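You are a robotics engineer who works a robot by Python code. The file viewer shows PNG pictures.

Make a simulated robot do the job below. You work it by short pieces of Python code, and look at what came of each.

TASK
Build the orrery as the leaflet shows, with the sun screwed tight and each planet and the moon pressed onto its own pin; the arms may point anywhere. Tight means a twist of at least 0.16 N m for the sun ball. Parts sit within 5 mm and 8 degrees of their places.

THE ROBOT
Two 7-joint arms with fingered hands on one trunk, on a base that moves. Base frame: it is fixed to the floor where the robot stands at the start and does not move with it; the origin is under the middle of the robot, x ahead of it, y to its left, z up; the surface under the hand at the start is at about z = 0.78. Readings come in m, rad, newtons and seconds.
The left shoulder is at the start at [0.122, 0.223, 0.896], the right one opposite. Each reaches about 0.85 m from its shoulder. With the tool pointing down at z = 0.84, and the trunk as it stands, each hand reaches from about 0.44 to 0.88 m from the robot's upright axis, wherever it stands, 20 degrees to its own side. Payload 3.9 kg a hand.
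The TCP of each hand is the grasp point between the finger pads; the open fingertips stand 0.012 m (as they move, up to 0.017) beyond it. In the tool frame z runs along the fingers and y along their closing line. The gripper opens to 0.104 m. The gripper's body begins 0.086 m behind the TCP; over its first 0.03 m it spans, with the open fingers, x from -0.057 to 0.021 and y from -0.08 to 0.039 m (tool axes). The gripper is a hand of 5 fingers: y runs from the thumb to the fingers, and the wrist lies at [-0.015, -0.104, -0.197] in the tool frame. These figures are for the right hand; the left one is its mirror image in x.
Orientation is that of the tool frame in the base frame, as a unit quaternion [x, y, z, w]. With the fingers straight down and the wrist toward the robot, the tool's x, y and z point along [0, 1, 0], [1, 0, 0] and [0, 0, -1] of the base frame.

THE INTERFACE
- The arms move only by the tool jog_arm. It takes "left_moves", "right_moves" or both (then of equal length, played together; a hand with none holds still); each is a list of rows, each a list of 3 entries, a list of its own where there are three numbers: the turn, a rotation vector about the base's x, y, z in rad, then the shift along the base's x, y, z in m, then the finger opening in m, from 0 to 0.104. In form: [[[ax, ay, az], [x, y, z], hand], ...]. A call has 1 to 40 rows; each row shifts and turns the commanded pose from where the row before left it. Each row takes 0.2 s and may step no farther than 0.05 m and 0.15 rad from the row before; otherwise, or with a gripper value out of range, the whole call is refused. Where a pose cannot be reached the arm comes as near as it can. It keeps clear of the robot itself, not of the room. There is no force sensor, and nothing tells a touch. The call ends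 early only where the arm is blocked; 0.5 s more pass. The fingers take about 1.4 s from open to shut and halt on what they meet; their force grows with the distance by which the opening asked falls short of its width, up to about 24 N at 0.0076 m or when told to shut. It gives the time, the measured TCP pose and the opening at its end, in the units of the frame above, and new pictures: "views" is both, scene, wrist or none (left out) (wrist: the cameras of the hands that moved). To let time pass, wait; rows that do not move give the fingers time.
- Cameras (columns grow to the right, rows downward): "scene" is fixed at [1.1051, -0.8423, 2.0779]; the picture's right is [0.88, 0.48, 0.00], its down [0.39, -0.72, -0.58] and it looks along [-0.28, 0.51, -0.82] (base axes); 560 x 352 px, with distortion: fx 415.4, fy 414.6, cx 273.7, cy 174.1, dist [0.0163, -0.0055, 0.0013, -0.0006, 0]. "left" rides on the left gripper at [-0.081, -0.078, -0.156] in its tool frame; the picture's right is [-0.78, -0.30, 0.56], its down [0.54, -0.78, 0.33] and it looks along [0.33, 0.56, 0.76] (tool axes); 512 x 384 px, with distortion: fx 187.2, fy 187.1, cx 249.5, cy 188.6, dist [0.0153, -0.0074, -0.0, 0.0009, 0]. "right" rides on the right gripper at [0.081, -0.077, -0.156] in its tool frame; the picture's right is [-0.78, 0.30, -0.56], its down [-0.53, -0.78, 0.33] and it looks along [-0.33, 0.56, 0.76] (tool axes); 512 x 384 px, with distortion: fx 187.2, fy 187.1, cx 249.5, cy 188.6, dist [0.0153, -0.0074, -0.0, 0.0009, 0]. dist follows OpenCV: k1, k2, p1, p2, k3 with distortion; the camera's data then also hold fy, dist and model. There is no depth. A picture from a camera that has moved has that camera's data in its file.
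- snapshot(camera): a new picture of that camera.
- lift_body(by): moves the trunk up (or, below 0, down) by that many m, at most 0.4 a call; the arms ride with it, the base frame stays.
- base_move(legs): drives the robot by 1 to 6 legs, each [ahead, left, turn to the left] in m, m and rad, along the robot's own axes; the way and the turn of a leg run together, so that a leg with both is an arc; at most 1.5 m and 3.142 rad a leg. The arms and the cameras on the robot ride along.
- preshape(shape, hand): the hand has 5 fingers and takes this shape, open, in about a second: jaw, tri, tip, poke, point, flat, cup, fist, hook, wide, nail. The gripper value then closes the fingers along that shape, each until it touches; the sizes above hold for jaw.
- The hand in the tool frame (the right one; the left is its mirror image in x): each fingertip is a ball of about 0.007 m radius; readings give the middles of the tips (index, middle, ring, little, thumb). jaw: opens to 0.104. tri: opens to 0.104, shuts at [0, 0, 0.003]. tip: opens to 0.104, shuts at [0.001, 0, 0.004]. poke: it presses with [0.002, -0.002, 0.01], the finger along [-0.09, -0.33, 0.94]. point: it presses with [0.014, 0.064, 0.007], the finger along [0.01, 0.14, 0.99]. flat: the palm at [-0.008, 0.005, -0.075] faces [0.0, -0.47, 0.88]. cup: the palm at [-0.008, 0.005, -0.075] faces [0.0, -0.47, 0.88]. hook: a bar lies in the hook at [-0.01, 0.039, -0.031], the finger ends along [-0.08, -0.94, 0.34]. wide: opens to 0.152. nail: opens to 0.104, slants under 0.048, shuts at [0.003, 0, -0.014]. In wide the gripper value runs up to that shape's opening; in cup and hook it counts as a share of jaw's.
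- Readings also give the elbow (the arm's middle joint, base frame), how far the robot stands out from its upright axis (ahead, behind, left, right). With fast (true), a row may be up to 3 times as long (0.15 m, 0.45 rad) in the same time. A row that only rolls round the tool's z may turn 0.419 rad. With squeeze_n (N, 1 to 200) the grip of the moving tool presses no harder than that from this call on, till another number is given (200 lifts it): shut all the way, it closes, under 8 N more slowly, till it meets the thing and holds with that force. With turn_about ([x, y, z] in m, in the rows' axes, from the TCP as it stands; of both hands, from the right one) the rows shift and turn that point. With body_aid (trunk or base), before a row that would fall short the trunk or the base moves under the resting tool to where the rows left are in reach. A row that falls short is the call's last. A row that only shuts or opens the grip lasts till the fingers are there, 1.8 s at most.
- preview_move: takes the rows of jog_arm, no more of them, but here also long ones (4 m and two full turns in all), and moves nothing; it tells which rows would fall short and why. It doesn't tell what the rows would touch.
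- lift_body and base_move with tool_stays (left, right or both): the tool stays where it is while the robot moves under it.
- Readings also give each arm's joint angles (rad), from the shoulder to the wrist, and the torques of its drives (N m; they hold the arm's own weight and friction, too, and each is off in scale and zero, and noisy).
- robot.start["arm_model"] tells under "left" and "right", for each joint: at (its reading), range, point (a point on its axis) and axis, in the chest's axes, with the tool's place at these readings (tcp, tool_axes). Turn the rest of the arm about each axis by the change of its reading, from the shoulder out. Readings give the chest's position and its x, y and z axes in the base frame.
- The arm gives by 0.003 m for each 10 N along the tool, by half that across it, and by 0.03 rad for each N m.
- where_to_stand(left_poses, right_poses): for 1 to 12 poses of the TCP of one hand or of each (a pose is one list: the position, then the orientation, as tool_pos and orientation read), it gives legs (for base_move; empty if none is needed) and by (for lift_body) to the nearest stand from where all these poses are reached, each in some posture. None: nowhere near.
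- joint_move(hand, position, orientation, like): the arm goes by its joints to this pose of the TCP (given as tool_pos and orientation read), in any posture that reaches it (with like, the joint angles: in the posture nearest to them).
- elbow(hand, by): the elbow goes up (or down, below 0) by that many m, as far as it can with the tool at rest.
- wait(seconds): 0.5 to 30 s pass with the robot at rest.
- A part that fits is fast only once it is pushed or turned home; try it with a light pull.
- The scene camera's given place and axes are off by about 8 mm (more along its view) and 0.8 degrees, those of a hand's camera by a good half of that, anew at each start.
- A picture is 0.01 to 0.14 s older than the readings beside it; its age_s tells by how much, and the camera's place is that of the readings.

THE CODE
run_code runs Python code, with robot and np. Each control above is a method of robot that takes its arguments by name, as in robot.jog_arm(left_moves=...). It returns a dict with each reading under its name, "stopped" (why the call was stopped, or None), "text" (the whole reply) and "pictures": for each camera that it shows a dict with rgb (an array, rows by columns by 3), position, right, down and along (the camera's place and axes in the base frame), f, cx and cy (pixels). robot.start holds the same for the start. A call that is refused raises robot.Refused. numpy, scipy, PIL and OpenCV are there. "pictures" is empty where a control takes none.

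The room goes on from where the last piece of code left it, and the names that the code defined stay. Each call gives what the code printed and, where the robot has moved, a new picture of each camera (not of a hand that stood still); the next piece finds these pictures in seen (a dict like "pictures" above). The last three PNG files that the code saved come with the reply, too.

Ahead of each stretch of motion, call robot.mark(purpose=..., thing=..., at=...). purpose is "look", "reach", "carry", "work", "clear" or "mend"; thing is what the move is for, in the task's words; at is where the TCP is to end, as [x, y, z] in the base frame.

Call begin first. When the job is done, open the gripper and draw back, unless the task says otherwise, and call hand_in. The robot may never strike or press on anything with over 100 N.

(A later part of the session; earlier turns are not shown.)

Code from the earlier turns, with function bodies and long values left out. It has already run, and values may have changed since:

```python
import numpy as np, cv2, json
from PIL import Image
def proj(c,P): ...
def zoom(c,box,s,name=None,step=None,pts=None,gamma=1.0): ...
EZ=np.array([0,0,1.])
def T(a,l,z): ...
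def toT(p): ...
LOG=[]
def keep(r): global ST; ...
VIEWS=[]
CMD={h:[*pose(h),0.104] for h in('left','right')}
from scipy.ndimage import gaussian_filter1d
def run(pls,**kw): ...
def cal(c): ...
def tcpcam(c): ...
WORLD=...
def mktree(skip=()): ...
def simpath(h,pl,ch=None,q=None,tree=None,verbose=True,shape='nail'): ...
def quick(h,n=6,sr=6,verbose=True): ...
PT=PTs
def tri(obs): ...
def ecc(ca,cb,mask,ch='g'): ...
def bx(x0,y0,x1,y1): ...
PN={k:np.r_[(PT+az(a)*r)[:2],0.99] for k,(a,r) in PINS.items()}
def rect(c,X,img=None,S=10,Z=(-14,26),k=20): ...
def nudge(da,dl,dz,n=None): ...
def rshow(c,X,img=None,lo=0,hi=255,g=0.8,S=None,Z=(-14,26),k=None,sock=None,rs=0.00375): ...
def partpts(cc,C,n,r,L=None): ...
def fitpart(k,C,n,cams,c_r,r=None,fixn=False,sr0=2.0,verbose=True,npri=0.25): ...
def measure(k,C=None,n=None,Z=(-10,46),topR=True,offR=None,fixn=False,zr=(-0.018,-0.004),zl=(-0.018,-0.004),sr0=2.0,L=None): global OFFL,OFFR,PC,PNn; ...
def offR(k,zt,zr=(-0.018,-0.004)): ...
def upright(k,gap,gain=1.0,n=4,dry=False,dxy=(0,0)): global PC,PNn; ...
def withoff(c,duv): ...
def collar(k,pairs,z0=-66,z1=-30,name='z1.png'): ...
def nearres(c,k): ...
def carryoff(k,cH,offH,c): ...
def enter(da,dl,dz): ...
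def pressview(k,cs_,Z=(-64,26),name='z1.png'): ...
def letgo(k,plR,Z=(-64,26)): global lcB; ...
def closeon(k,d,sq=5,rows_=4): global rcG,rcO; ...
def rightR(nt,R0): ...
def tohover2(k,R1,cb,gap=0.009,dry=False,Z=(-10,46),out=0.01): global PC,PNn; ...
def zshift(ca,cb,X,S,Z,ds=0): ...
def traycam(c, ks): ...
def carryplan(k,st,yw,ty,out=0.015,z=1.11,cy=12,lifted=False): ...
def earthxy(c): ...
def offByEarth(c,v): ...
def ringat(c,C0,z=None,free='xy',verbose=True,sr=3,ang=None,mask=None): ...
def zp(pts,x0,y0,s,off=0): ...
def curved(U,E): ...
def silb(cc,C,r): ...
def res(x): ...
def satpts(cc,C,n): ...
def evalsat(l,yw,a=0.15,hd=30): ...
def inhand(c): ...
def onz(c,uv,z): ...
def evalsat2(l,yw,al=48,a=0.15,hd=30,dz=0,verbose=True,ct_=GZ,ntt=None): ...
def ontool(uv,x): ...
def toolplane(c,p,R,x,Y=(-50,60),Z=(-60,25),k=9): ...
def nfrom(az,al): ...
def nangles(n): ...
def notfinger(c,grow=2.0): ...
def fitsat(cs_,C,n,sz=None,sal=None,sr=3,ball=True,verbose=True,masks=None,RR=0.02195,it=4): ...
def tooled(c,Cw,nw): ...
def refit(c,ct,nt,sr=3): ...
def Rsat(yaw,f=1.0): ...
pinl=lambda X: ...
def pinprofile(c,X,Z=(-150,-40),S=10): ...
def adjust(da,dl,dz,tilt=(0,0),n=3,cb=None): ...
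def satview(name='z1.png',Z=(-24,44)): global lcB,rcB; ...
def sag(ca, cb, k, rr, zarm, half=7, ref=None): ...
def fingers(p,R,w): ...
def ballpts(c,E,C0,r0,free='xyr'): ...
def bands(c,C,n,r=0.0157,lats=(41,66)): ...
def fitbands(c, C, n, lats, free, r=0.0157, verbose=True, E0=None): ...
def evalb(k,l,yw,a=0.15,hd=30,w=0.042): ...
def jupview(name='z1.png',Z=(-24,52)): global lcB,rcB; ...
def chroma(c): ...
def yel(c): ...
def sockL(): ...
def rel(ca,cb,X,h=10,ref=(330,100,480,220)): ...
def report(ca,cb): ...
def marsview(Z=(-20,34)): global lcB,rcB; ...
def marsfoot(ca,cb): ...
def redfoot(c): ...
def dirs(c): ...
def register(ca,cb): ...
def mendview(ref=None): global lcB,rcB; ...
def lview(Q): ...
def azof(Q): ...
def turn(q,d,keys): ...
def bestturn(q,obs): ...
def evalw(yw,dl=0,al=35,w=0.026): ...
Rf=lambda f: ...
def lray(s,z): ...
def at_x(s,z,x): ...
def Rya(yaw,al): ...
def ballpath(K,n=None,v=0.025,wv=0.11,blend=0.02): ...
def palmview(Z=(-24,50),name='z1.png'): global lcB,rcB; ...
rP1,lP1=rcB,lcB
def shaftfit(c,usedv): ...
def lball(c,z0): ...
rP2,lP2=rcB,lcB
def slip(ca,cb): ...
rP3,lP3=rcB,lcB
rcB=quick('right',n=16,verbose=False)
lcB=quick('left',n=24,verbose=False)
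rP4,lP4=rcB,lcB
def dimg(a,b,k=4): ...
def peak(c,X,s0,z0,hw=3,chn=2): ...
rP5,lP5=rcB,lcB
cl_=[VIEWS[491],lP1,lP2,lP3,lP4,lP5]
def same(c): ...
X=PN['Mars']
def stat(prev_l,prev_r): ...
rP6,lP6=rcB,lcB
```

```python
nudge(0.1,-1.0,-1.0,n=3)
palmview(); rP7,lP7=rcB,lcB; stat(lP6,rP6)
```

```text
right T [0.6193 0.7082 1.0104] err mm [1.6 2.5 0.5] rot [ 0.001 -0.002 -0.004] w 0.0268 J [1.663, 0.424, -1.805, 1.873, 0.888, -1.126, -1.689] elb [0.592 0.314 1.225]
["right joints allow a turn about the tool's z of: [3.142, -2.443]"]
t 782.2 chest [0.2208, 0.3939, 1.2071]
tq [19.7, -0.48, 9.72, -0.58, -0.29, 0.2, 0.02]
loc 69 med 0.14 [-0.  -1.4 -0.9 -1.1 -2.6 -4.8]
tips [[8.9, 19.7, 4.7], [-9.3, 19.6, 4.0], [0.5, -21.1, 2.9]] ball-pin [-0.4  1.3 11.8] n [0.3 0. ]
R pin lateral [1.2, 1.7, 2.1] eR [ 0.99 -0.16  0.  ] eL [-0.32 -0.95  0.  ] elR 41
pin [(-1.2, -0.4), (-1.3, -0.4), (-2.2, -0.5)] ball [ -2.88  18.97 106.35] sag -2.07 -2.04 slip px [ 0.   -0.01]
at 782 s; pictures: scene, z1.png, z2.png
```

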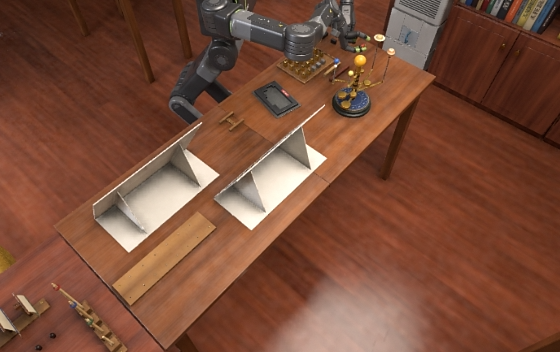

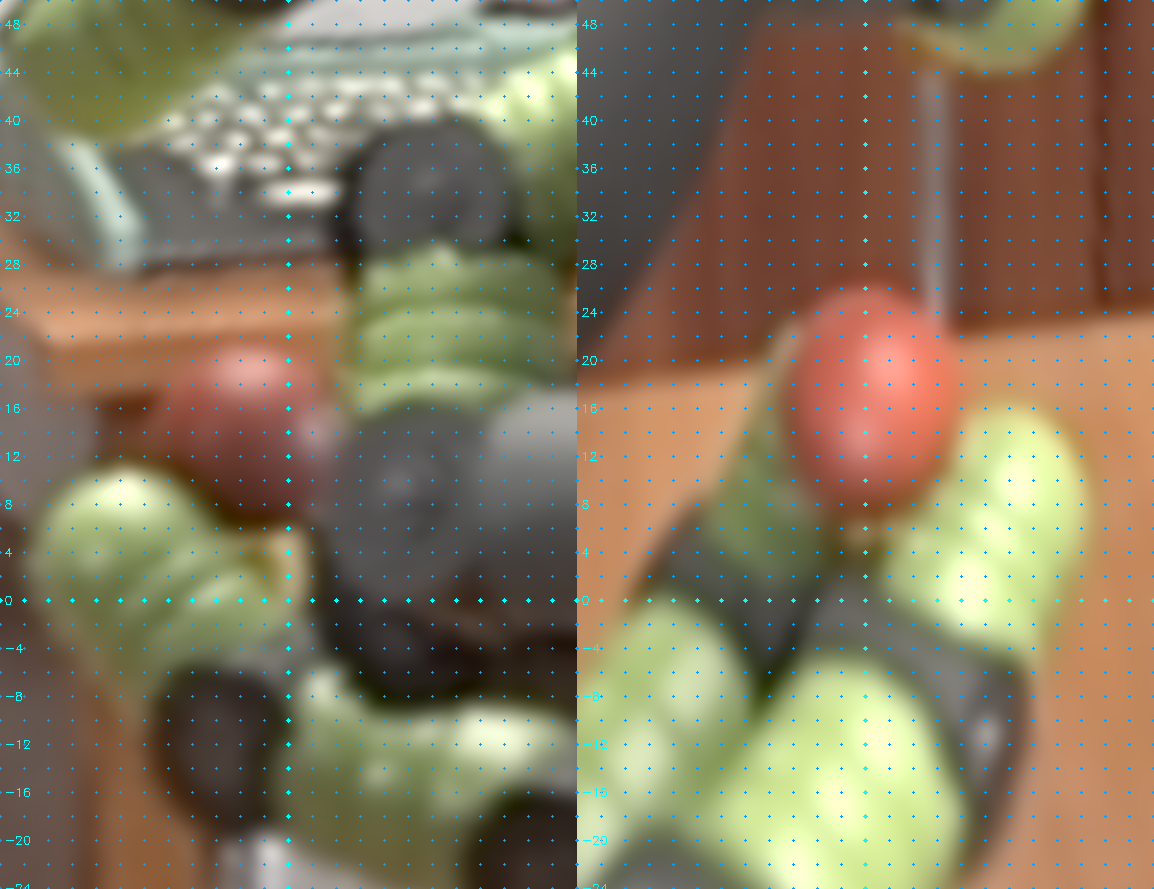

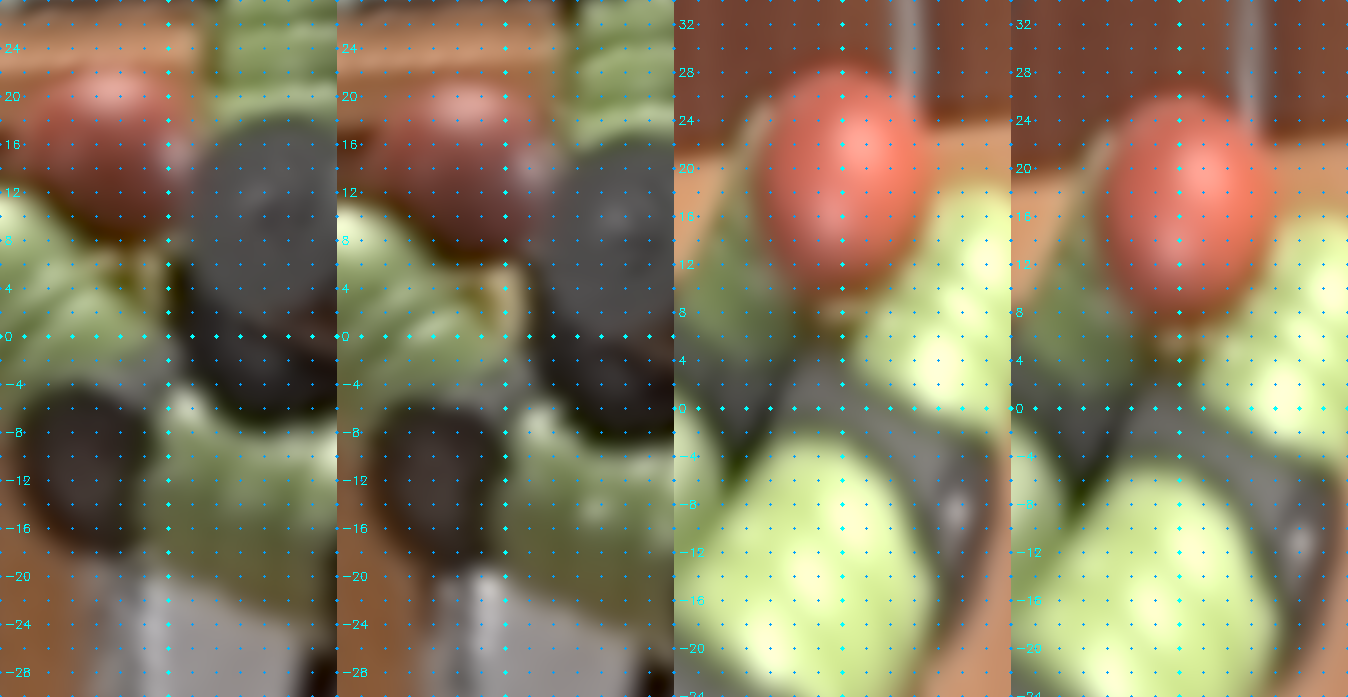

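```python
nudge(0.7,0.9,-1.5,n=3)
palmview(); rP8,lP8=rcB,lcB; stat(lP7,rP7)
```

```text
right T [0.6207 0.7098 1.0101] err mm [2.4 3.2 1.7] rot [ 0.001 -0.002 -0.004] w 0.0268 J [1.662, 0.424, -1.806, 1.868, 0.888, -1.121, -1.691] elb [0.593 0.317 1.223]
["right joints allow a turn about the tool's z of: [3.142, -2.443]"]
t 782.9 chest [0.2208, 0.3939, 1.2071]
tq [20.33, -0.55, 9.14, -0.3, -0.37, 0.16, -0.01]
loc 67 med 0.13 [ 1.2 -2.1 -1.9 -2.  -3.6 -4. ]
tips [[8.9, 19.7, 4.7], [-9.3, 19.6, 4.0], [0.5, -21.1, 2.9]] ball-pin [ 0.4  1.4 11.6] n [0.3 0.1]
R pin lateral [2.0, 2.0, 2.8] eR [ 0.99 -0.16  0.  ] eL [-0.32 -0.95  0.  ] elR 41
pin [(-1.8, -1.0), (-1.8, -0.9), (-2.7, -1.0)] ball [ -3.81  19.03 108.21] sag -2.53 -2.8 slip px [-0.2   0.02]
at 783 s; pictures: scene, z1.png, z2.png
```

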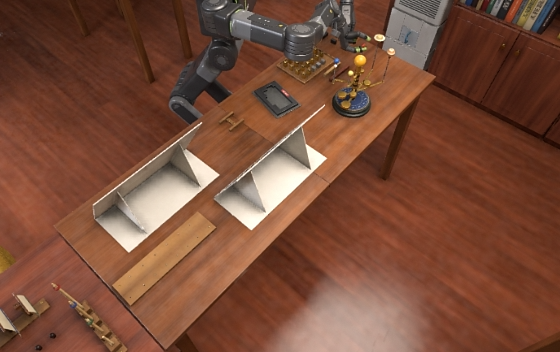

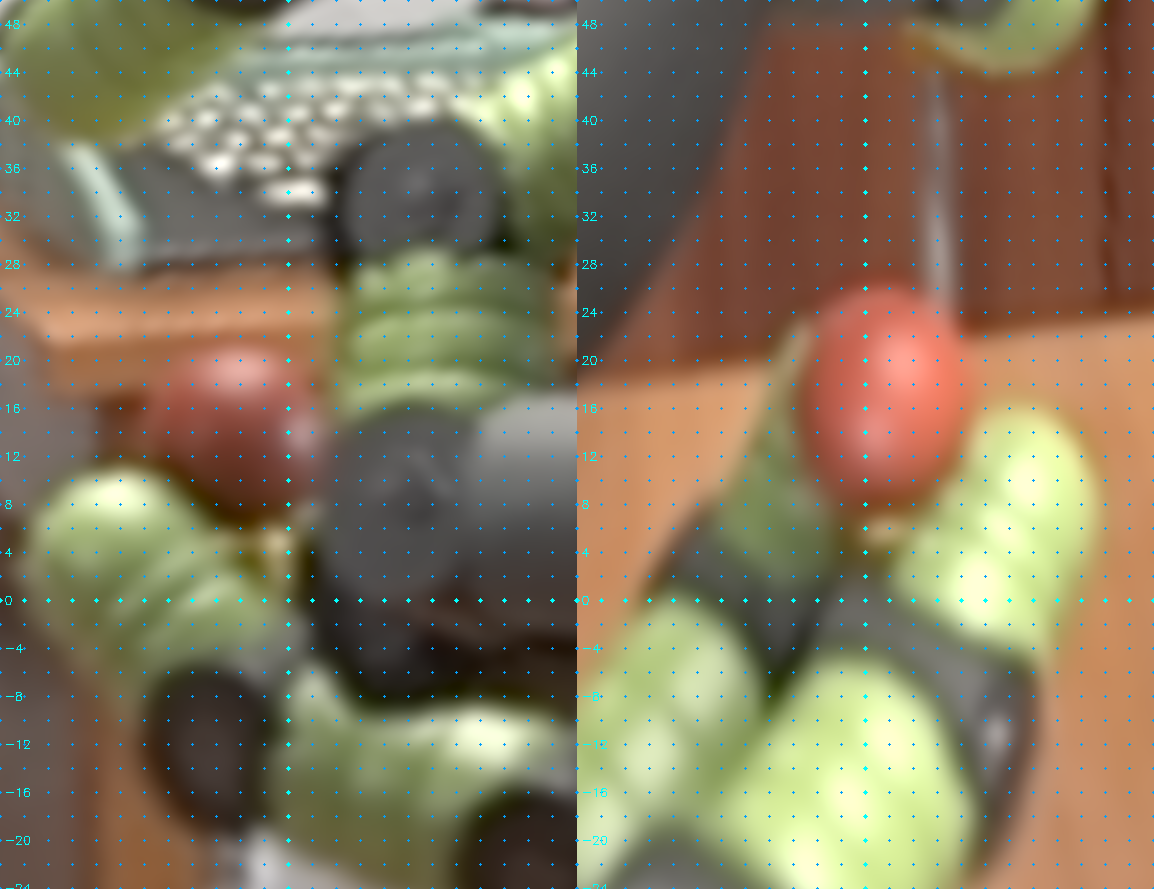

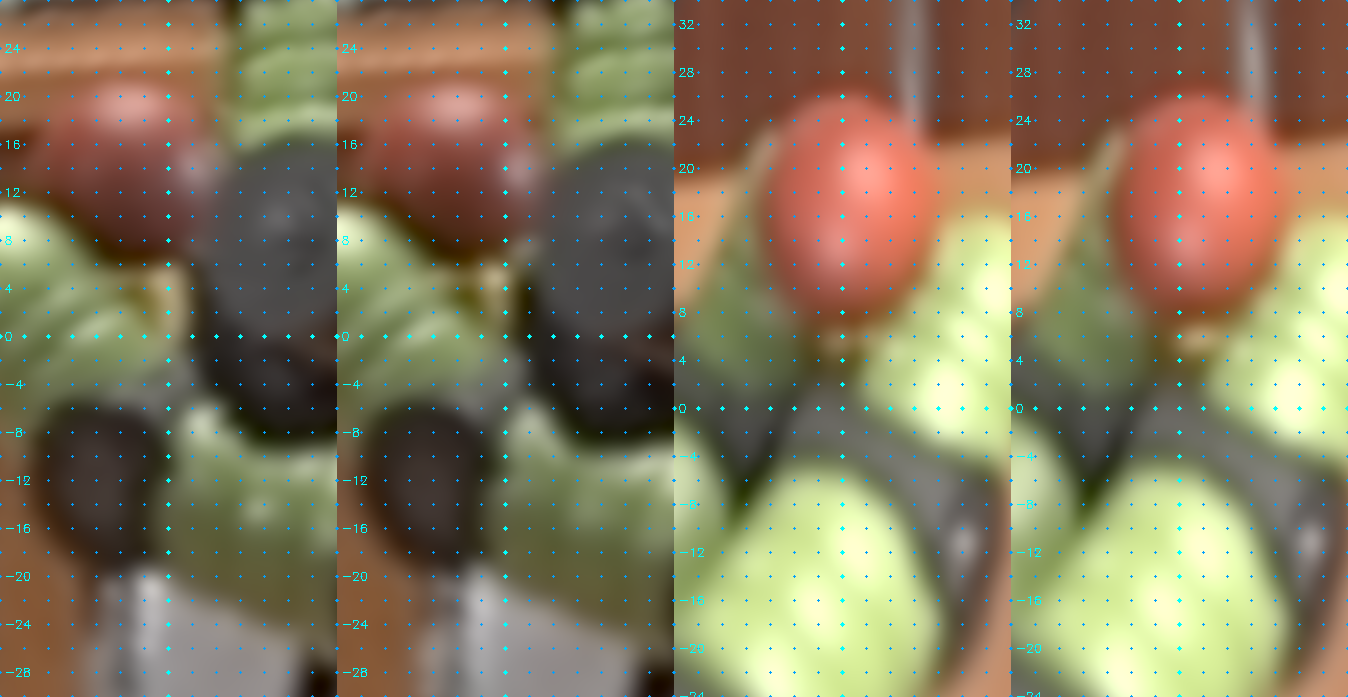

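```python
nudge(-0.2,-0.2,-2.0,n=3)
palmview(); rP9,lP9=rcB,lcB; stat(lP8,rP8)
```

```text
right T [0.619  0.7081 1.0068] err mm [0.8 1.7 0.4] rot [ 0.001 -0.002 -0.004] w 0.0267 J [1.658, 0.426, -1.808, 1.869, 0.883, -1.121, -1.689] elb [0.591 0.315 1.222]
["right joints allow a turn about the tool's z of: [3.142, -2.443]"]
t 783.8 chest [0.2208, 0.394, 1.2071]
tq [20.49, 0.64, 8.92, 0.03, -0.31, 0.1, 0.04]
loc 66 med 0.12 [ 0.4 -1.3 -1.  -1.  -3.3 -3.1]
tips [[8.9, 19.7, 4.7], [-9.3, 19.6, 4.0], [0.5, -21.1, 2.9]] ball-pin [0.8 1.1 8.9] n [0.3 0.1]
R pin lateral [2.2, 2.6, 3.3] eR [ 0.99 -0.15  0.  ] eL [-0.32 -0.95  0.  ] elR 41
pin [(-2.4, -1.3), (-2.4, -1.3), (-3.0, -1.3)] ball [ -3.72  16.8  101.67] sag -3.64 -3.39 slip px [ 0.   -0.04]
at 784 s; pictures: scene, z1.png, z2.png
```

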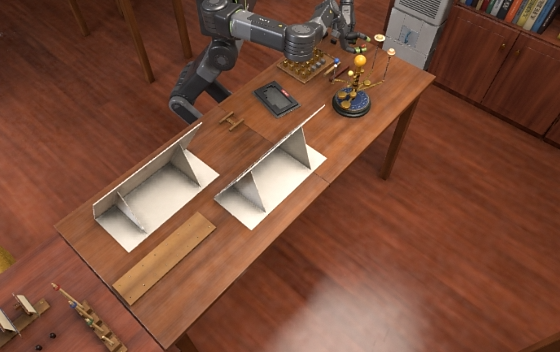

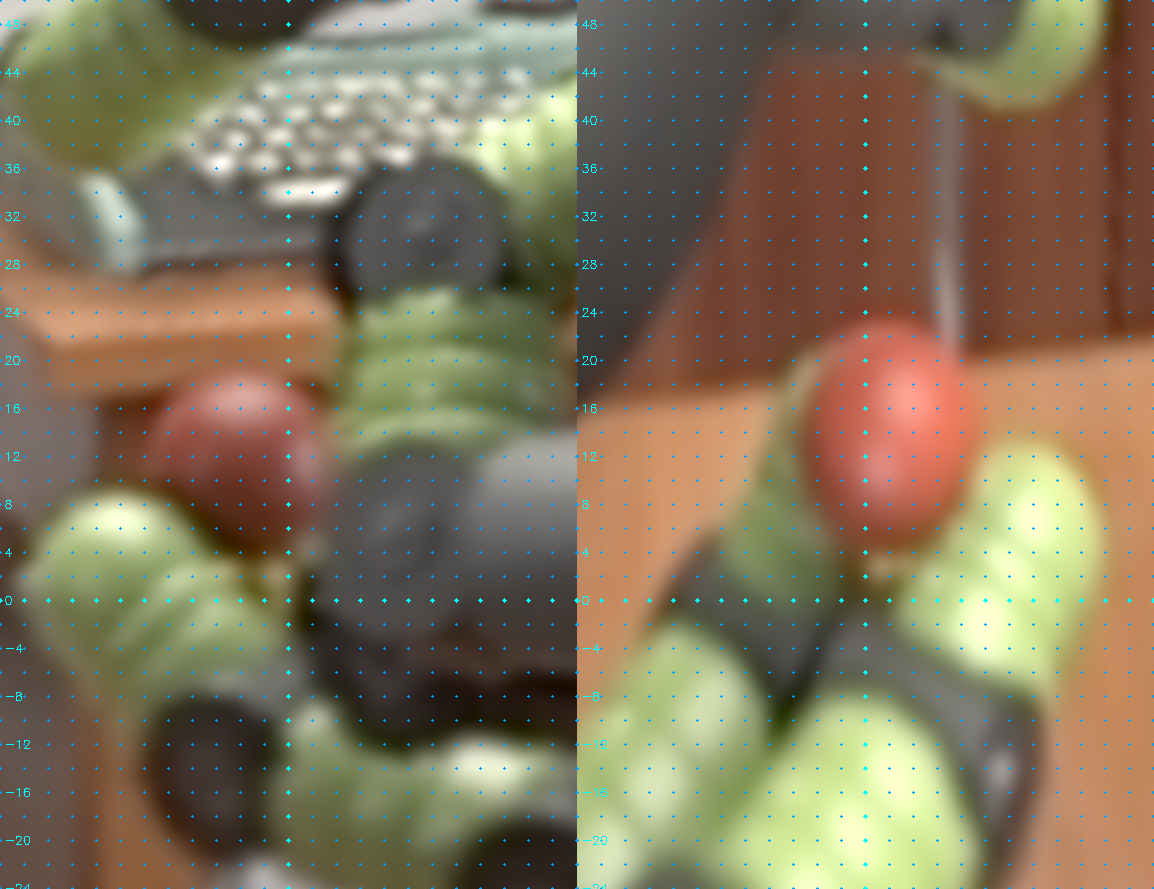

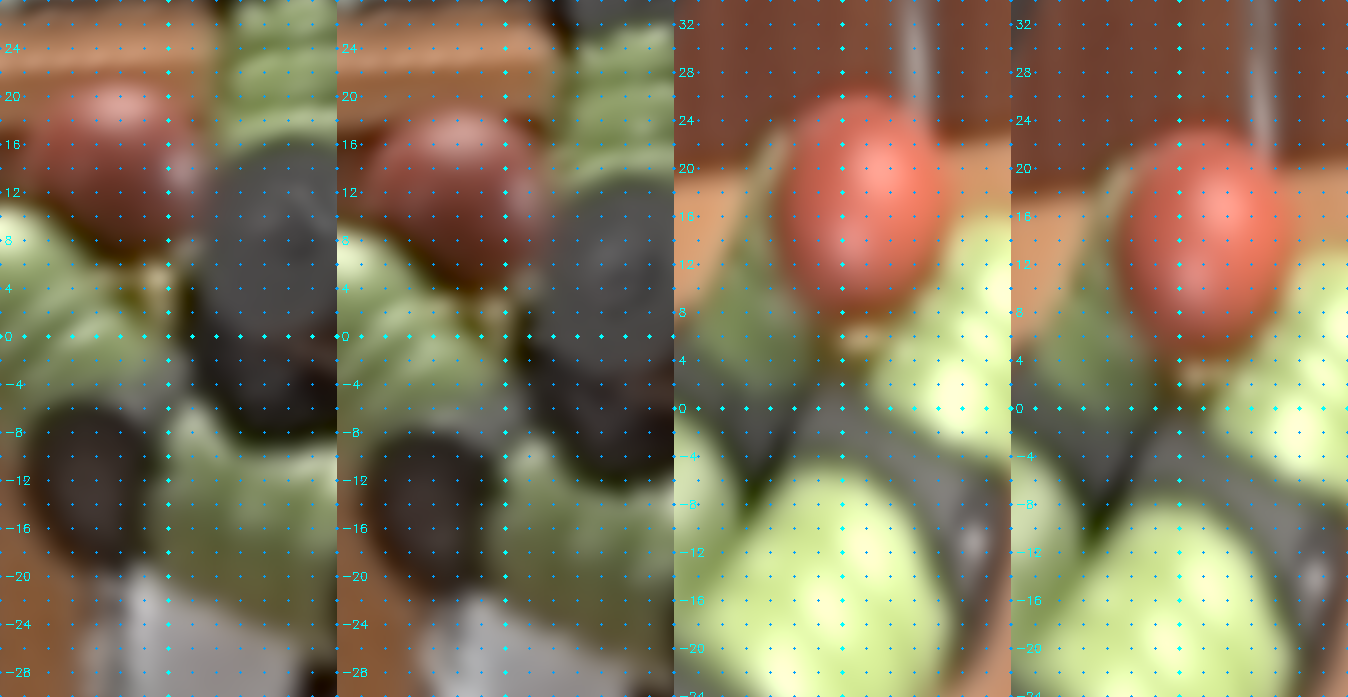

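```python
nudge(0.0,0.0,-6.0,n=4)
palmview(); rP10,lP10=rcB,lcB; stat(lP9,rP9); print(peak(same(lcB),PN['Mars'],-4,14,5))
```

```text
right T [0.6202 0.7092 1.0015] err mm [2.  2.8 1.1] rot [ 0.001 -0.002 -0.008] w 0.0258 J [1.644, 0.421, -1.813, 1.862, 0.866, -1.114, -1.682] elb [0.592 0.317 1.221]
["right joints allow a turn about the tool's z of: [3.142, -2.443]"]
t 785.2 chest [0.2208, 0.394, 1.2071]
tq [20.38, 0.13, 9.01, -0.17, -0.35, 0.14, 0.07]
loc 62 med 0.12 [ 0.3 -2.  -0.8 -2.  -1.8 -3.8]
tips [[8.9, 19.7, 4.7], [-7.4, 20.3, 3.8], [0.5, -21.1, 2.9]] ball-pin [1.  1.9 2.1] n [0.3 0.1]
R pin lateral [2.7, 2.8, -0.4] eR [ 0.99 -0.15  0.  ] eL [-0.32 -0.95  0.  ] elR 39
pin [(-2.7, -1.7), (-2.9, -1.7), (-3.3, -1.7)] ball [ -5.    13.7  105.84] sag -4.06 -4.09 slip px [-0.99  2.54]
[ -5.    13.7  105.84]
at 785 s; pictures: scene, right, z1.png, z2.png
```

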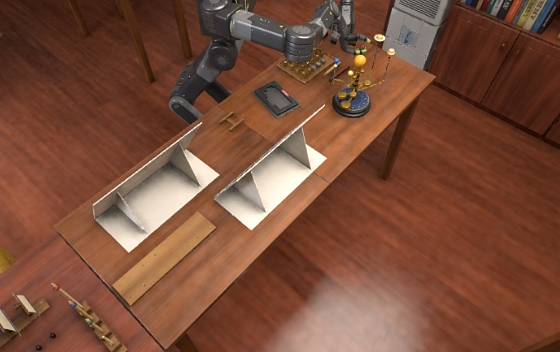

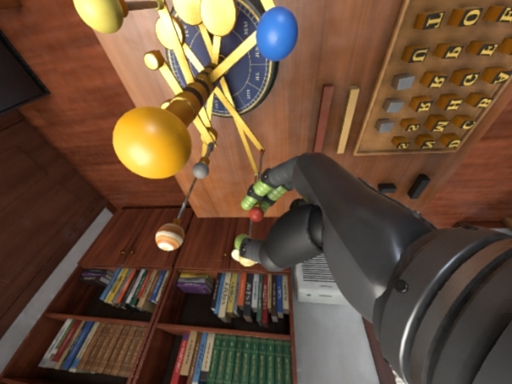

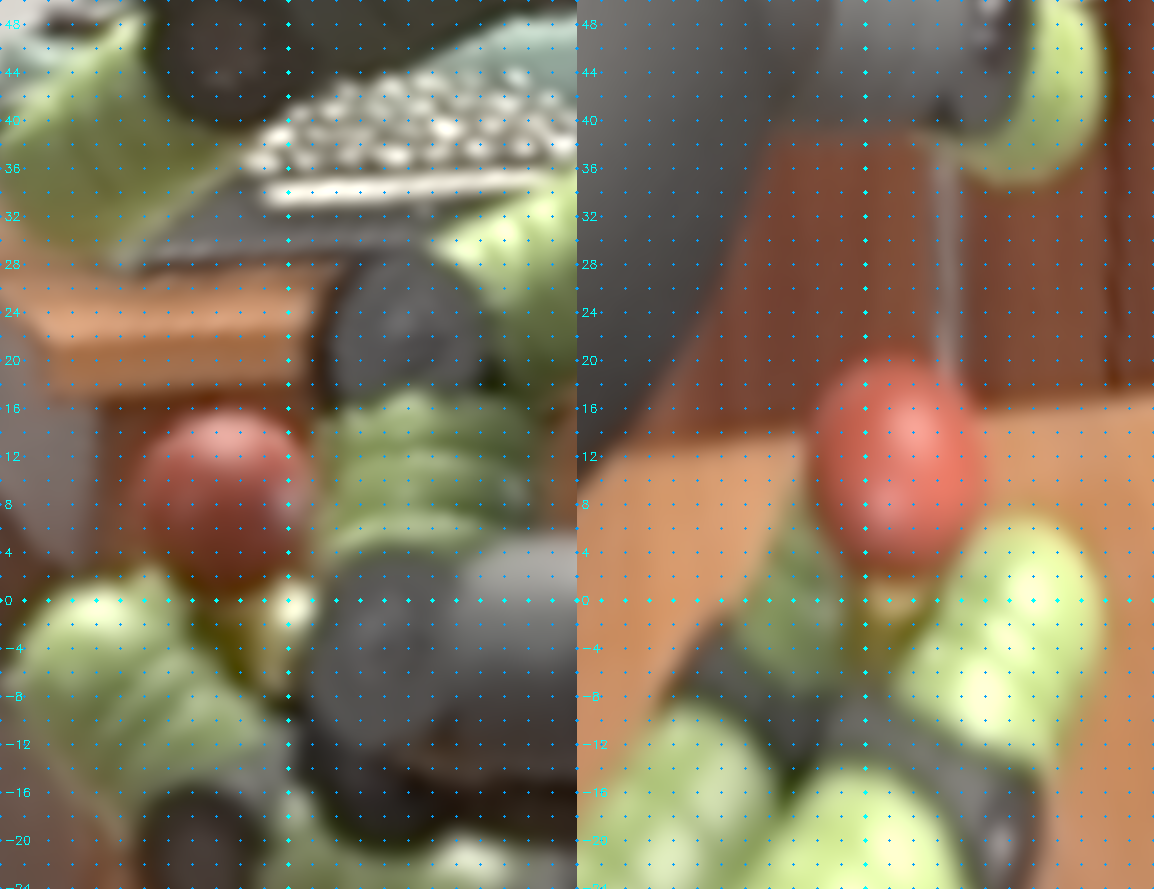

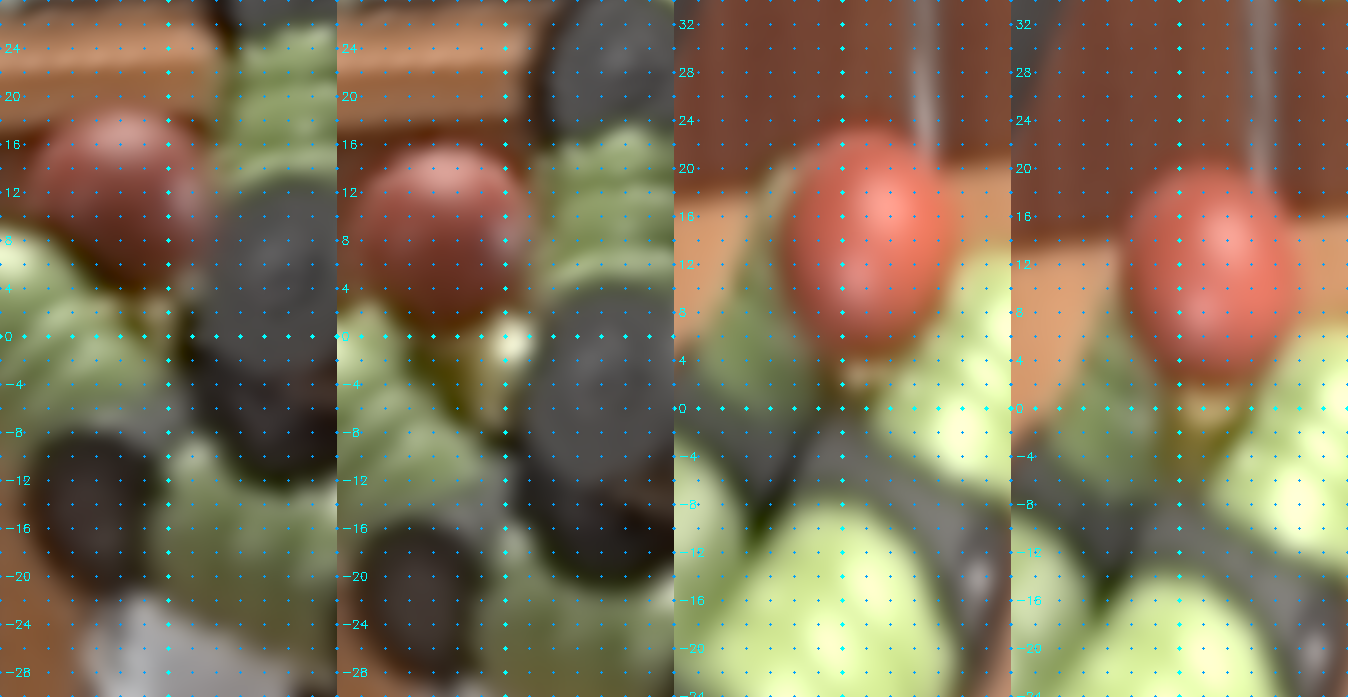

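```python
R=CMD['right'][1]; U_=T(np.cos(np.radians(42)),np.sin(np.radians(42)),0); V_=np.cross(EZ,U_); M=np.array([U_,V_,EZ])
seenw=set()
for i,l in enumerate(LOG):
    if l['right_shape']=='tri' and l['right_width']>0.025 and round(l['right_width'],3) not in seenw:
        seenw.add(round(l['right_width'],3)); t=np.array(l['right_fingertips']); print(i,l['right_width'],np.round(1000*t[[0,1,4]],1).tolist(),'uvz',np.round(1000*t[[0,1,4]]@R.T@M.T,1).tolist())
print(M@R)
Cl,Cr=cal(lcB),cal(rcB)
print(WORLD.keys())
print({k:np.round(toT(v),3).tolist() for k,v in PN.items()}, toT(PT))
```

```text
152 0.0968 [[7.8, 58.0, 3.2], [-8.9, 55.6, 4.2], [0.4, -58.2, 2.6]] uvz [[-10.7, -4.9, -57.4], [-10.0, 11.7, -54.3], [16.8, -3.0, 55.7]]
153 0.0688 [[9.3, 41.4, 4.3], [-9.2, 40.2, 3.8], [-0.3, -42.4, 3.4]] uvz [[-5.5, -7.1, -41.7], [-6.6, 11.3, -39.3], [13.7, -1.5, 40.3]]
154 0.0349 [[8.3, 22.7, 3.1], [-9.7, 24.6, 4.4], [0.5, -26.9, 3.1]] uvz [[-2.2, -7.0, -23.2], [-2.2, 11.1, -24.3], [9.6, -1.6, 25.3]]
155 0.0342 [[8.1, 23.4, 3.7], [-9.1, 23.0, 4.0], [0.7, -27.1, 2.7]] uvz [[-1.8, -6.8, -24.0], [-2.2, 10.4, -22.7], [9.3, -1.8, 25.5]]
168 0.0568 [[8.8, 36.0, 4.0], [-9.0, 35.9, 4.4], [-0.3, -36.5, 3.3]] uvz [[-4.5, -6.8, -36.4], [-5.0, 10.9, -35.3], [12.1, -1.2, 34.6]]
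169 0.0329 [[9.2, 23.3, 2.9], [-11.5, 22.1, 4.2], [-2.0, -25.9, 3.0]] uvz [[-2.5, -7.9, -23.8], [-1.9, 12.8, -21.7], [9.2, 1.0, 24.5]]
170 0.0591 [[8.5, 37.9, 5.2], [-9.1, 37.4, 3.9], [1.0, -38.2, 2.5]] uvz [[-3.9, -6.4, -38.5], [-5.8, 11.1, -36.6], [11.8, -2.6, 36.3]]
171 0.0319 [[8.0, 22.1, 2.4], [-9.4, 21.0, 3.7], [-1.0, -27.2, 3.6]] uvz [[-2.7, -6.8, -22.5], [-2.0, 10.6, -20.7], [10.1, -0.1, 25.5]]
172 0.0603 [[8.7, 36.8, 3.6], [-9.3, 36.5, 3.8], [0.2, -39.1, 3.4]] uvz [[-5.1, -6.7, -37.0], [-5.7, 11.2, -35.7], [12.9, -1.8, 37.0]]
177 0.0309 [[10.0, 22.3, 4.1], [-8.6, 21.3, 3.9], [-0.1, -25.4, 3.5]] uvz [[-1.0, -8.7, -23.2], [-1.8, 9.8, -21.1], [9.6, -0.9, 23.8]]
179 0.0299 [[9.1, 20.1, 3.3], [-10.2, 19.7, 4.3], [-1.1, -26.5, 3.1]] uvz [[-1.3, -7.9, -20.8], [-1.1, 11.4, -19.5], [9.4, 0.0, 25.0]]
184 0.0292 [[7.9, 16.2, 2.7], [-8.7, 22.0, 3.4], [6.0, -21.8, 1.7]] uvz [[-1.0, -7.0, -16.8], [-2.5, 9.9, -21.6], [7.3, -6.9, 20.3]]
186 0.0274 [[9.8, 15.3, 3.2], [-8.7, 22.0, 3.4], [4.7, -21.4, 1.8]] uvz [[-0.2, -8.9, -16.2], [-2.5, 9.9, -21.6], [7.2, -5.6, 20.0]]
187 0.0278 [[7.9, 14.3, 3.1], [-9.8, 22.3, 3.1], [4.2, -22.3, 2.8]] uvz [[-0.1, -7.0, -15.1], [-2.9, 11.0, -21.8], [8.4, -5.1, 20.7]]
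189 0.0623 [[9.1, 39.7, 4.2], [-9.4, 38.3, 3.5], [0.2, -38.5, 3.3]] uvz [[-5.2, -7.0, -40.0], [-6.4, 11.4, -37.4], [12.6, -1.8, 36.5]]
260 0.0551 [[8.7, 35.7, 4.0], [-8.2, 34.8, 4.1], [0.2, -36.0, 3.5]] uvz [[-4.5, -6.8, -36.1], [-4.9, 10.1, -34.2], [12.2, -1.7, 34.0]]
261 0.0555 [[8.7, 35.7, 4.0], [-8.2, 34.8, 4.1], [0.2, -36.0, 3.5]] uvz [[-4.5, -6.8, -36.1], [-4.9, 10.1, -34.2], [12.2, -1.7, 34.0]]
266 0.038 [[8.8, 28.4, 3.8], [-9.4, 26.4, 3.9], [0.2, -28.5, 2.5]] uvz [[-2.9, -7.2, -29.0], [-3.1, 10.8, -25.9], [9.4, -1.4, 27.0]]
267 0.04 [[8.8, 28.4, 3.8], [-8.0, 28.3, 4.1], [0.2, -28.5, 2.5]] uvz [[-2.9, -7.2, -29.0], [-3.3, 9.5, -27.9], [9.4, -1.4, 27.0]]
279 0.0419 [[8.0, 27.3, 4.0], [-9.2, 27.5, 4.3], [0.4, -29.0, 3.4]] uvz [[-2.4, -6.5, -27.9], [-3.0, 10.7, -27.1], [10.4, -1.6, 27.2]]
293 0.0263 [[8.8, 19.3, 4.1], [-9.6, 20.4, 4.6], [-0.1, -20.8, 2.9]] uvz [[-0.3, -7.6, -20.2], [-1.0, 10.8, -20.3], [7.9, -0.7, 19.4]]
313 0.0252 [[8.9, 19.7, 4.7], [-7.9, 20.0, 3.9], [0.5, -21.1, 2.9]] uvz [[0.1, -7.7, -20.7], [-1.5, 9.0, -19.8], [8.0, -1.3, 19.7]]
[[ 0.0468 -0.245   0.9684]
 [-0.9971  0.0468  0.06  ]
 [-0.06   -0.9684 -0.2421]]
dict_keys(['stands', 'A', 'post', 'base', 'chase', 'type', 'rest', 'C', 'pegs', 'E', 'D', 'B', 'rack', 'sticks', 'F', 'sun', 'pinSaturn', 'pinJupiter', 'pinMars', 'pinEarth', 'pinMoon', 'pinVenus', 'pinMercury', 'bMercury', 'bVenus', 'bEarth', 'bMoon', 'bSaturn', 'bJupiter'])
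{'Saturn': [0.636, 0.785, 0.984], 'Jupiter': [0.716, 0.735, 0.984], 'Mars': [0.61, 0.699, 0.984], 'Earth': [0.589, 0.557, 0.983], 'Moon': [0.602, 0.537, 0.983], 'Venus': [0.672, 0.54, 0.984], 'Mercury': [0.654, 0.642, 0.984]} [0.6659 0.6032 0.9749]
at 785 s; pictures: none, as the robot has not moved
```

```python
p,R,w=CMD['right']; hx=-(U_+0.047*V_)
seq=[(0,-2,0.044),(0,-4,0.044),(1,-5,0.044),(3,-5.5,0.052),(7,-6,0.052),(12,-6,0.052),(16.5,-6,0.052),(19.5,-6,0.052)]
pl=[(p+0.001*(a*hx+b*EZ),R,c) for a,b,c in seq]
simpath('right',pl+[(pl[-1][0]-0.028*EZ,R,0.052)],tree=mktree(('pinMars',)),shape='tri')
robot.mark(purpose='mend',thing='Mars',at=[float(x) for x in pl[-1][0]])
r=run({'right':pl})
palmview(Z=(-40,50)); rP11,lP11=rcB,lcB; stat(lP10,rP10); print(peak(same(lcB),PN['Mars'],-4,14,5))
```

```text
sim right 9 err 0.0001 lim 0.57(j4) tips:32 curl:61 thenar:60 body:52 roll:66 cam:59 [ 1.58  0.45 -1.86  1.92  0.76 -1.11 -1.61] [0.593 0.31  1.199]
right T [0.6042 0.6942 0.995 ] err mm [-0.1  1.6  0.6] rot [ 0.002 -0.003 -0.005] w 0.0508 J [1.634, 0.443, -1.822, 1.939, 0.826, -1.145, -1.63] elb [0.594 0.308 1.216]
["right joints allow a turn about the tool's z of: [3.142, -2.269]"]
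t 787.1 chest [0.2207, 0.3939, 1.2071]
loc 60 med 0.16 [-0.2 -0.9  0.3 -1.8 -4.8 -6. ]
tips [[9.2, 32.2, 4.1], [-9.1, 33.2, 4.3], [0.3, -34.1, 2.7]] ball-pin [-13.2 -11.2  -3.3] n [0.4 0.1]
R pin lateral [0.5, -1.7, 0.7] eR [ 0.97 -0.23  0.  ] eL [-0.32 -0.95  0.  ] elR 35
pin [(-4.5, -3.5), (-0.9, -4.2), (-1.6, 0.0)] ball [ -3.02  13.34 129.23] sag -1.98 -2.08 slip px [17.09  2.27]
[ -3.02  13.33 129.23]
at 787 s; pictures: scene, right, z1.png, z2.png
```

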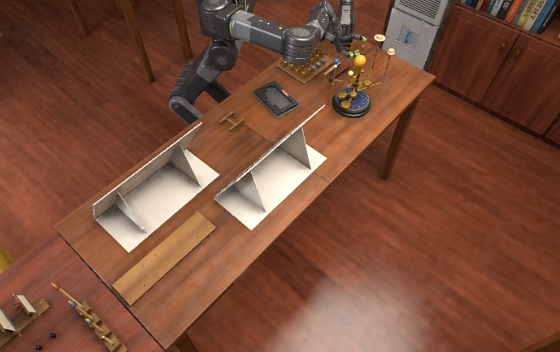

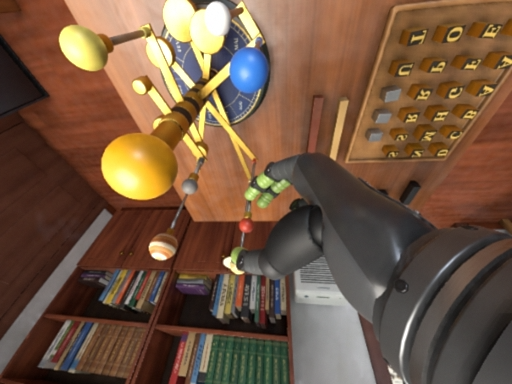

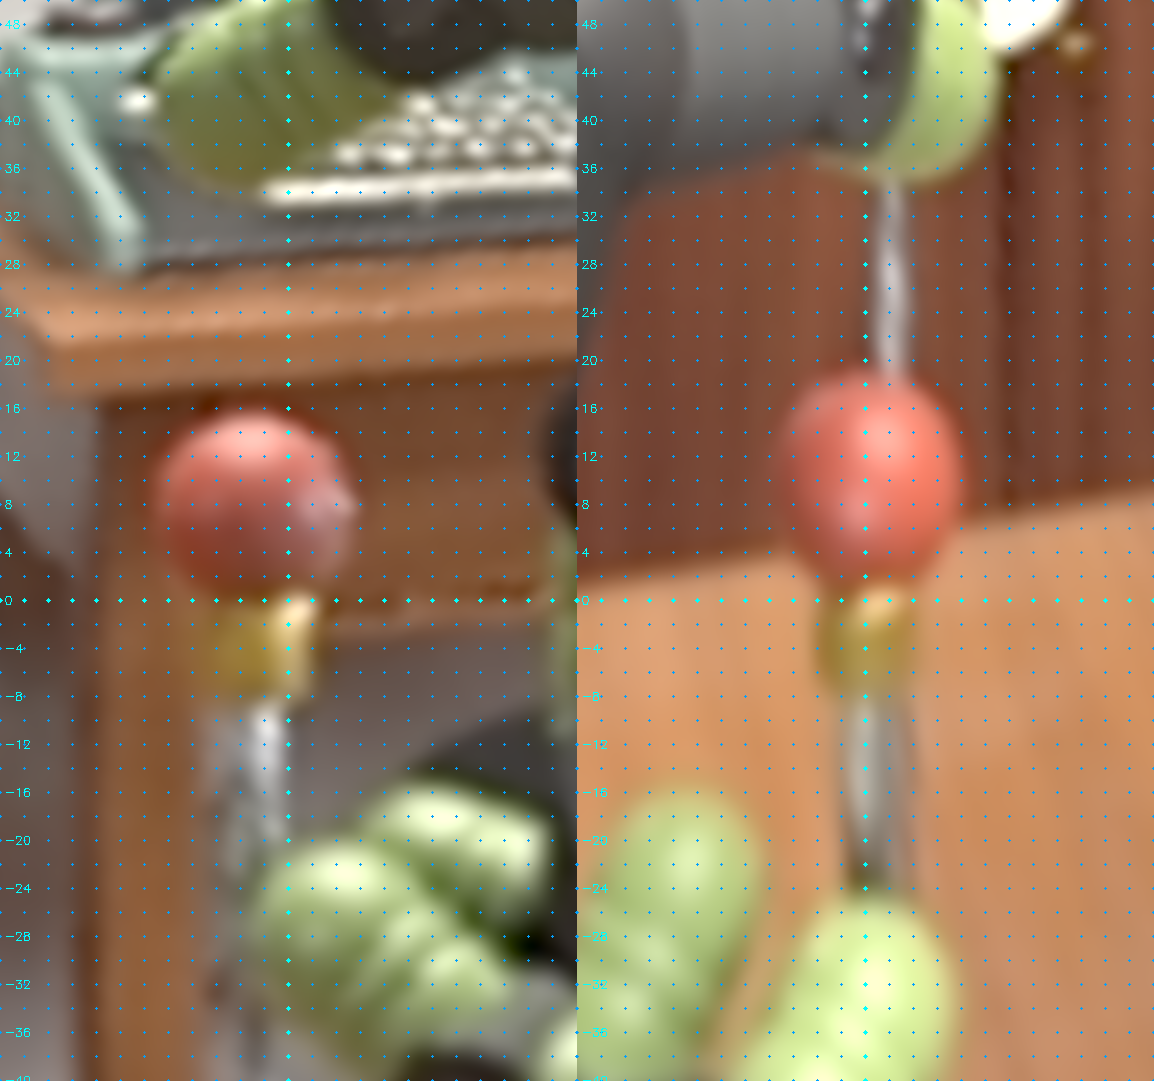

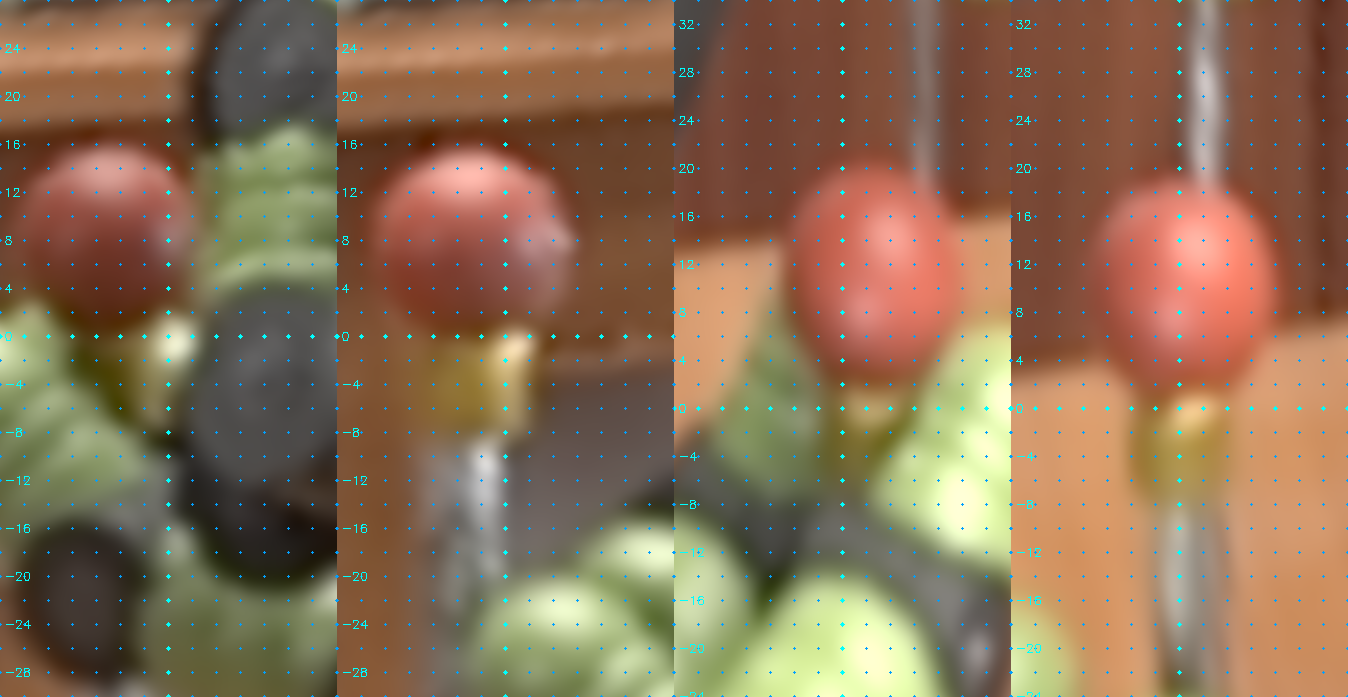

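```python
X=PN['Mars']
def unrect(c,s_,z_):
    e=rect(c,X,S=1,Z=(0,1))[3]; return proj(cal(c),X+0.001*(s_*e+z_*EZ))
Bm_,er=tri([(lcB,unrect(lcB,-2.9,7.8)),(rcB,unrect(rcB,0.5,10.0))]); Th_,er2=tri([(lcB,unrect(lcB,-4.0,41)),(rcB,unrect(rcB,4.3,43))])
p,R=tcpcam(rcB); Tt=p+R@rcB['tips'][4]
print('ball',np.round(1000*toT(Bm_-X),1),er,'thumb stereo',np.round(1000*toT(Th_-X),1),er2,'thumb reading',np.round(1000*toT(Tt-X),1))
Image.fromarray(np.hstack([rshow(lcB,X,None,0,220,0.7,S=20,Z=(-12,64),k=12,sock=[Tt,Bm_]),rshow(rcB,X,None,0,230,0.7,S=20,Z=(-12,64),k=12,sock=[Tt,Bm_])])).save('z1.png')
```

```text
ball [1.1 2.8 7.9] [array([-0.14, -0.  ]), array([ 0.06, -0.14])] thumb stereo [ 5.1  2.7 40.8] [array([-0.46, -0.08]), array([ 0.14, -0.46])] thumb reading [ 4.2 -0.2 43.4]
at 787 s; pictures: z1.png
```

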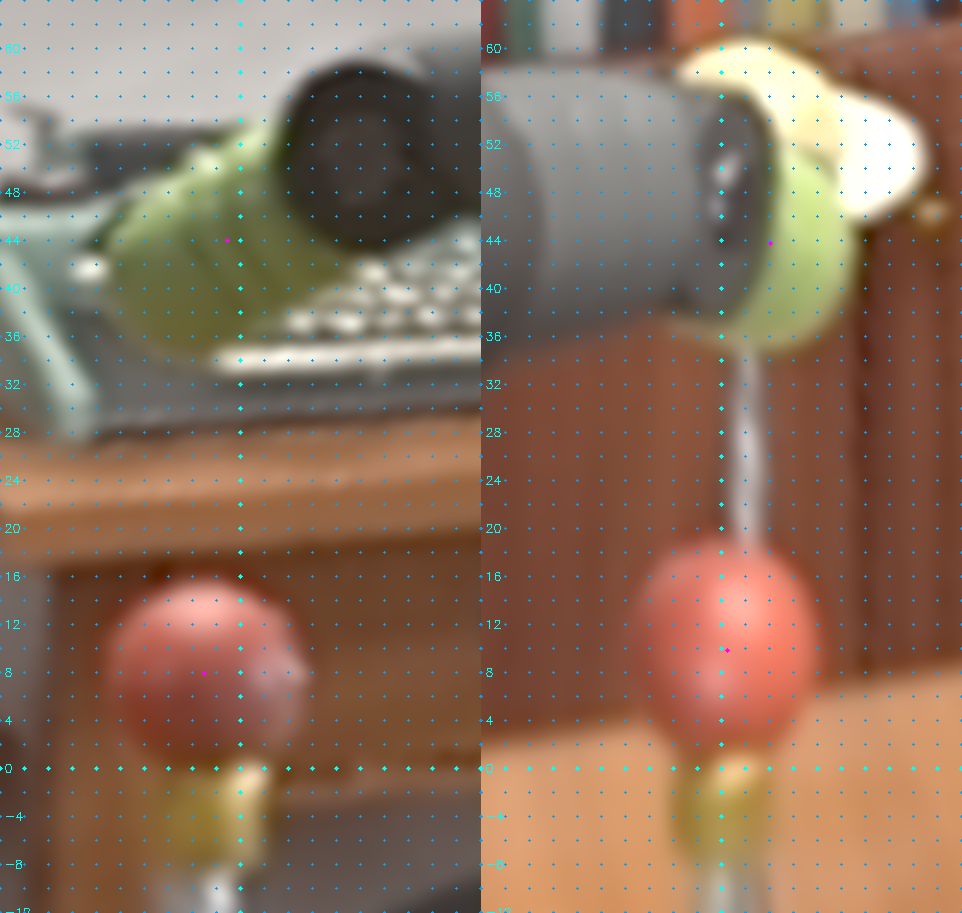

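```python
p,R,w=CMD['right']; d=T(-3.9,1.2,0)*0.001
pl=[(p+d*a-EZ*b*0.001,R,w) for a,b in ((0.35,2.5),(0.75,7),(1,12),(1,15.5),(1,18),(1,19.5))]
robot.mark(purpose='work',thing='Mars',at=[float(x) for x in pl[-1][0]])
r=run({'right':pl},squeeze_n=8); print(ST['right_joint torques'])
def pstat(ref_l,ref_r):
    global rcB,lcB
    rcB=quick('right',n=8,verbose=False); lcB=quick('left',n=8,verbose=False); X=PN['Mars']
    print('tips',np.round(1000*rcB['tips'][[0,1,4]],1).tolist(),'sag',sag(lP11,lcB,'Mars',0.075,0.872,half=5),sag(lP11,lcB,'Mars',0.09,0.872,half=4)[0],'side highlight',peak(same(lcB),X,3,6,4),peak(same(lP11),X,3,7,4))
    Image.fromarray(np.hstack([rshow(same(c),X,None,0,220,0.7,S=14,Z=(-30,40),k=12) for c in (ref_l,lcB)]+[rshow(c,X,None,0,230,0.7,S=14,Z=(-30,40),k=12) for c in (ref_r,rcB)])).save('z1.png')
pstat(lP11,rP11); rP12,lP12=rcB,lcB
```

```text
right T [0.6001 0.6947 0.9747] err mm [-0.3  0.8 -0.2] rot [ 0.001 -0.002 -0.004] w 0.0509 J [1.595, 0.431, -1.841, 1.93, 0.773, -1.14, -1.604] elb [0.597 0.314 1.202]
["right joints allow a turn about the tool's z of: [3.142, -2.269]"]
t 788.9 chest [0.2207, 0.3939, 1.2071]
[20.58, 1.07, 8.95, 0.32, -0.26, 0.13, 0.04]
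tips [[9.2, 32.2, 4.1], [-9.1, 33.2, 4.3], [0.3, -34.1, 2.7]] sag (0.11, array([ 0.  , -0.01])) 0.32 side highlight [ 2.41  7.59 81.98] [ 3.19  8.35 99.65]
at 789 s; pictures: scene, right, z1.png
```

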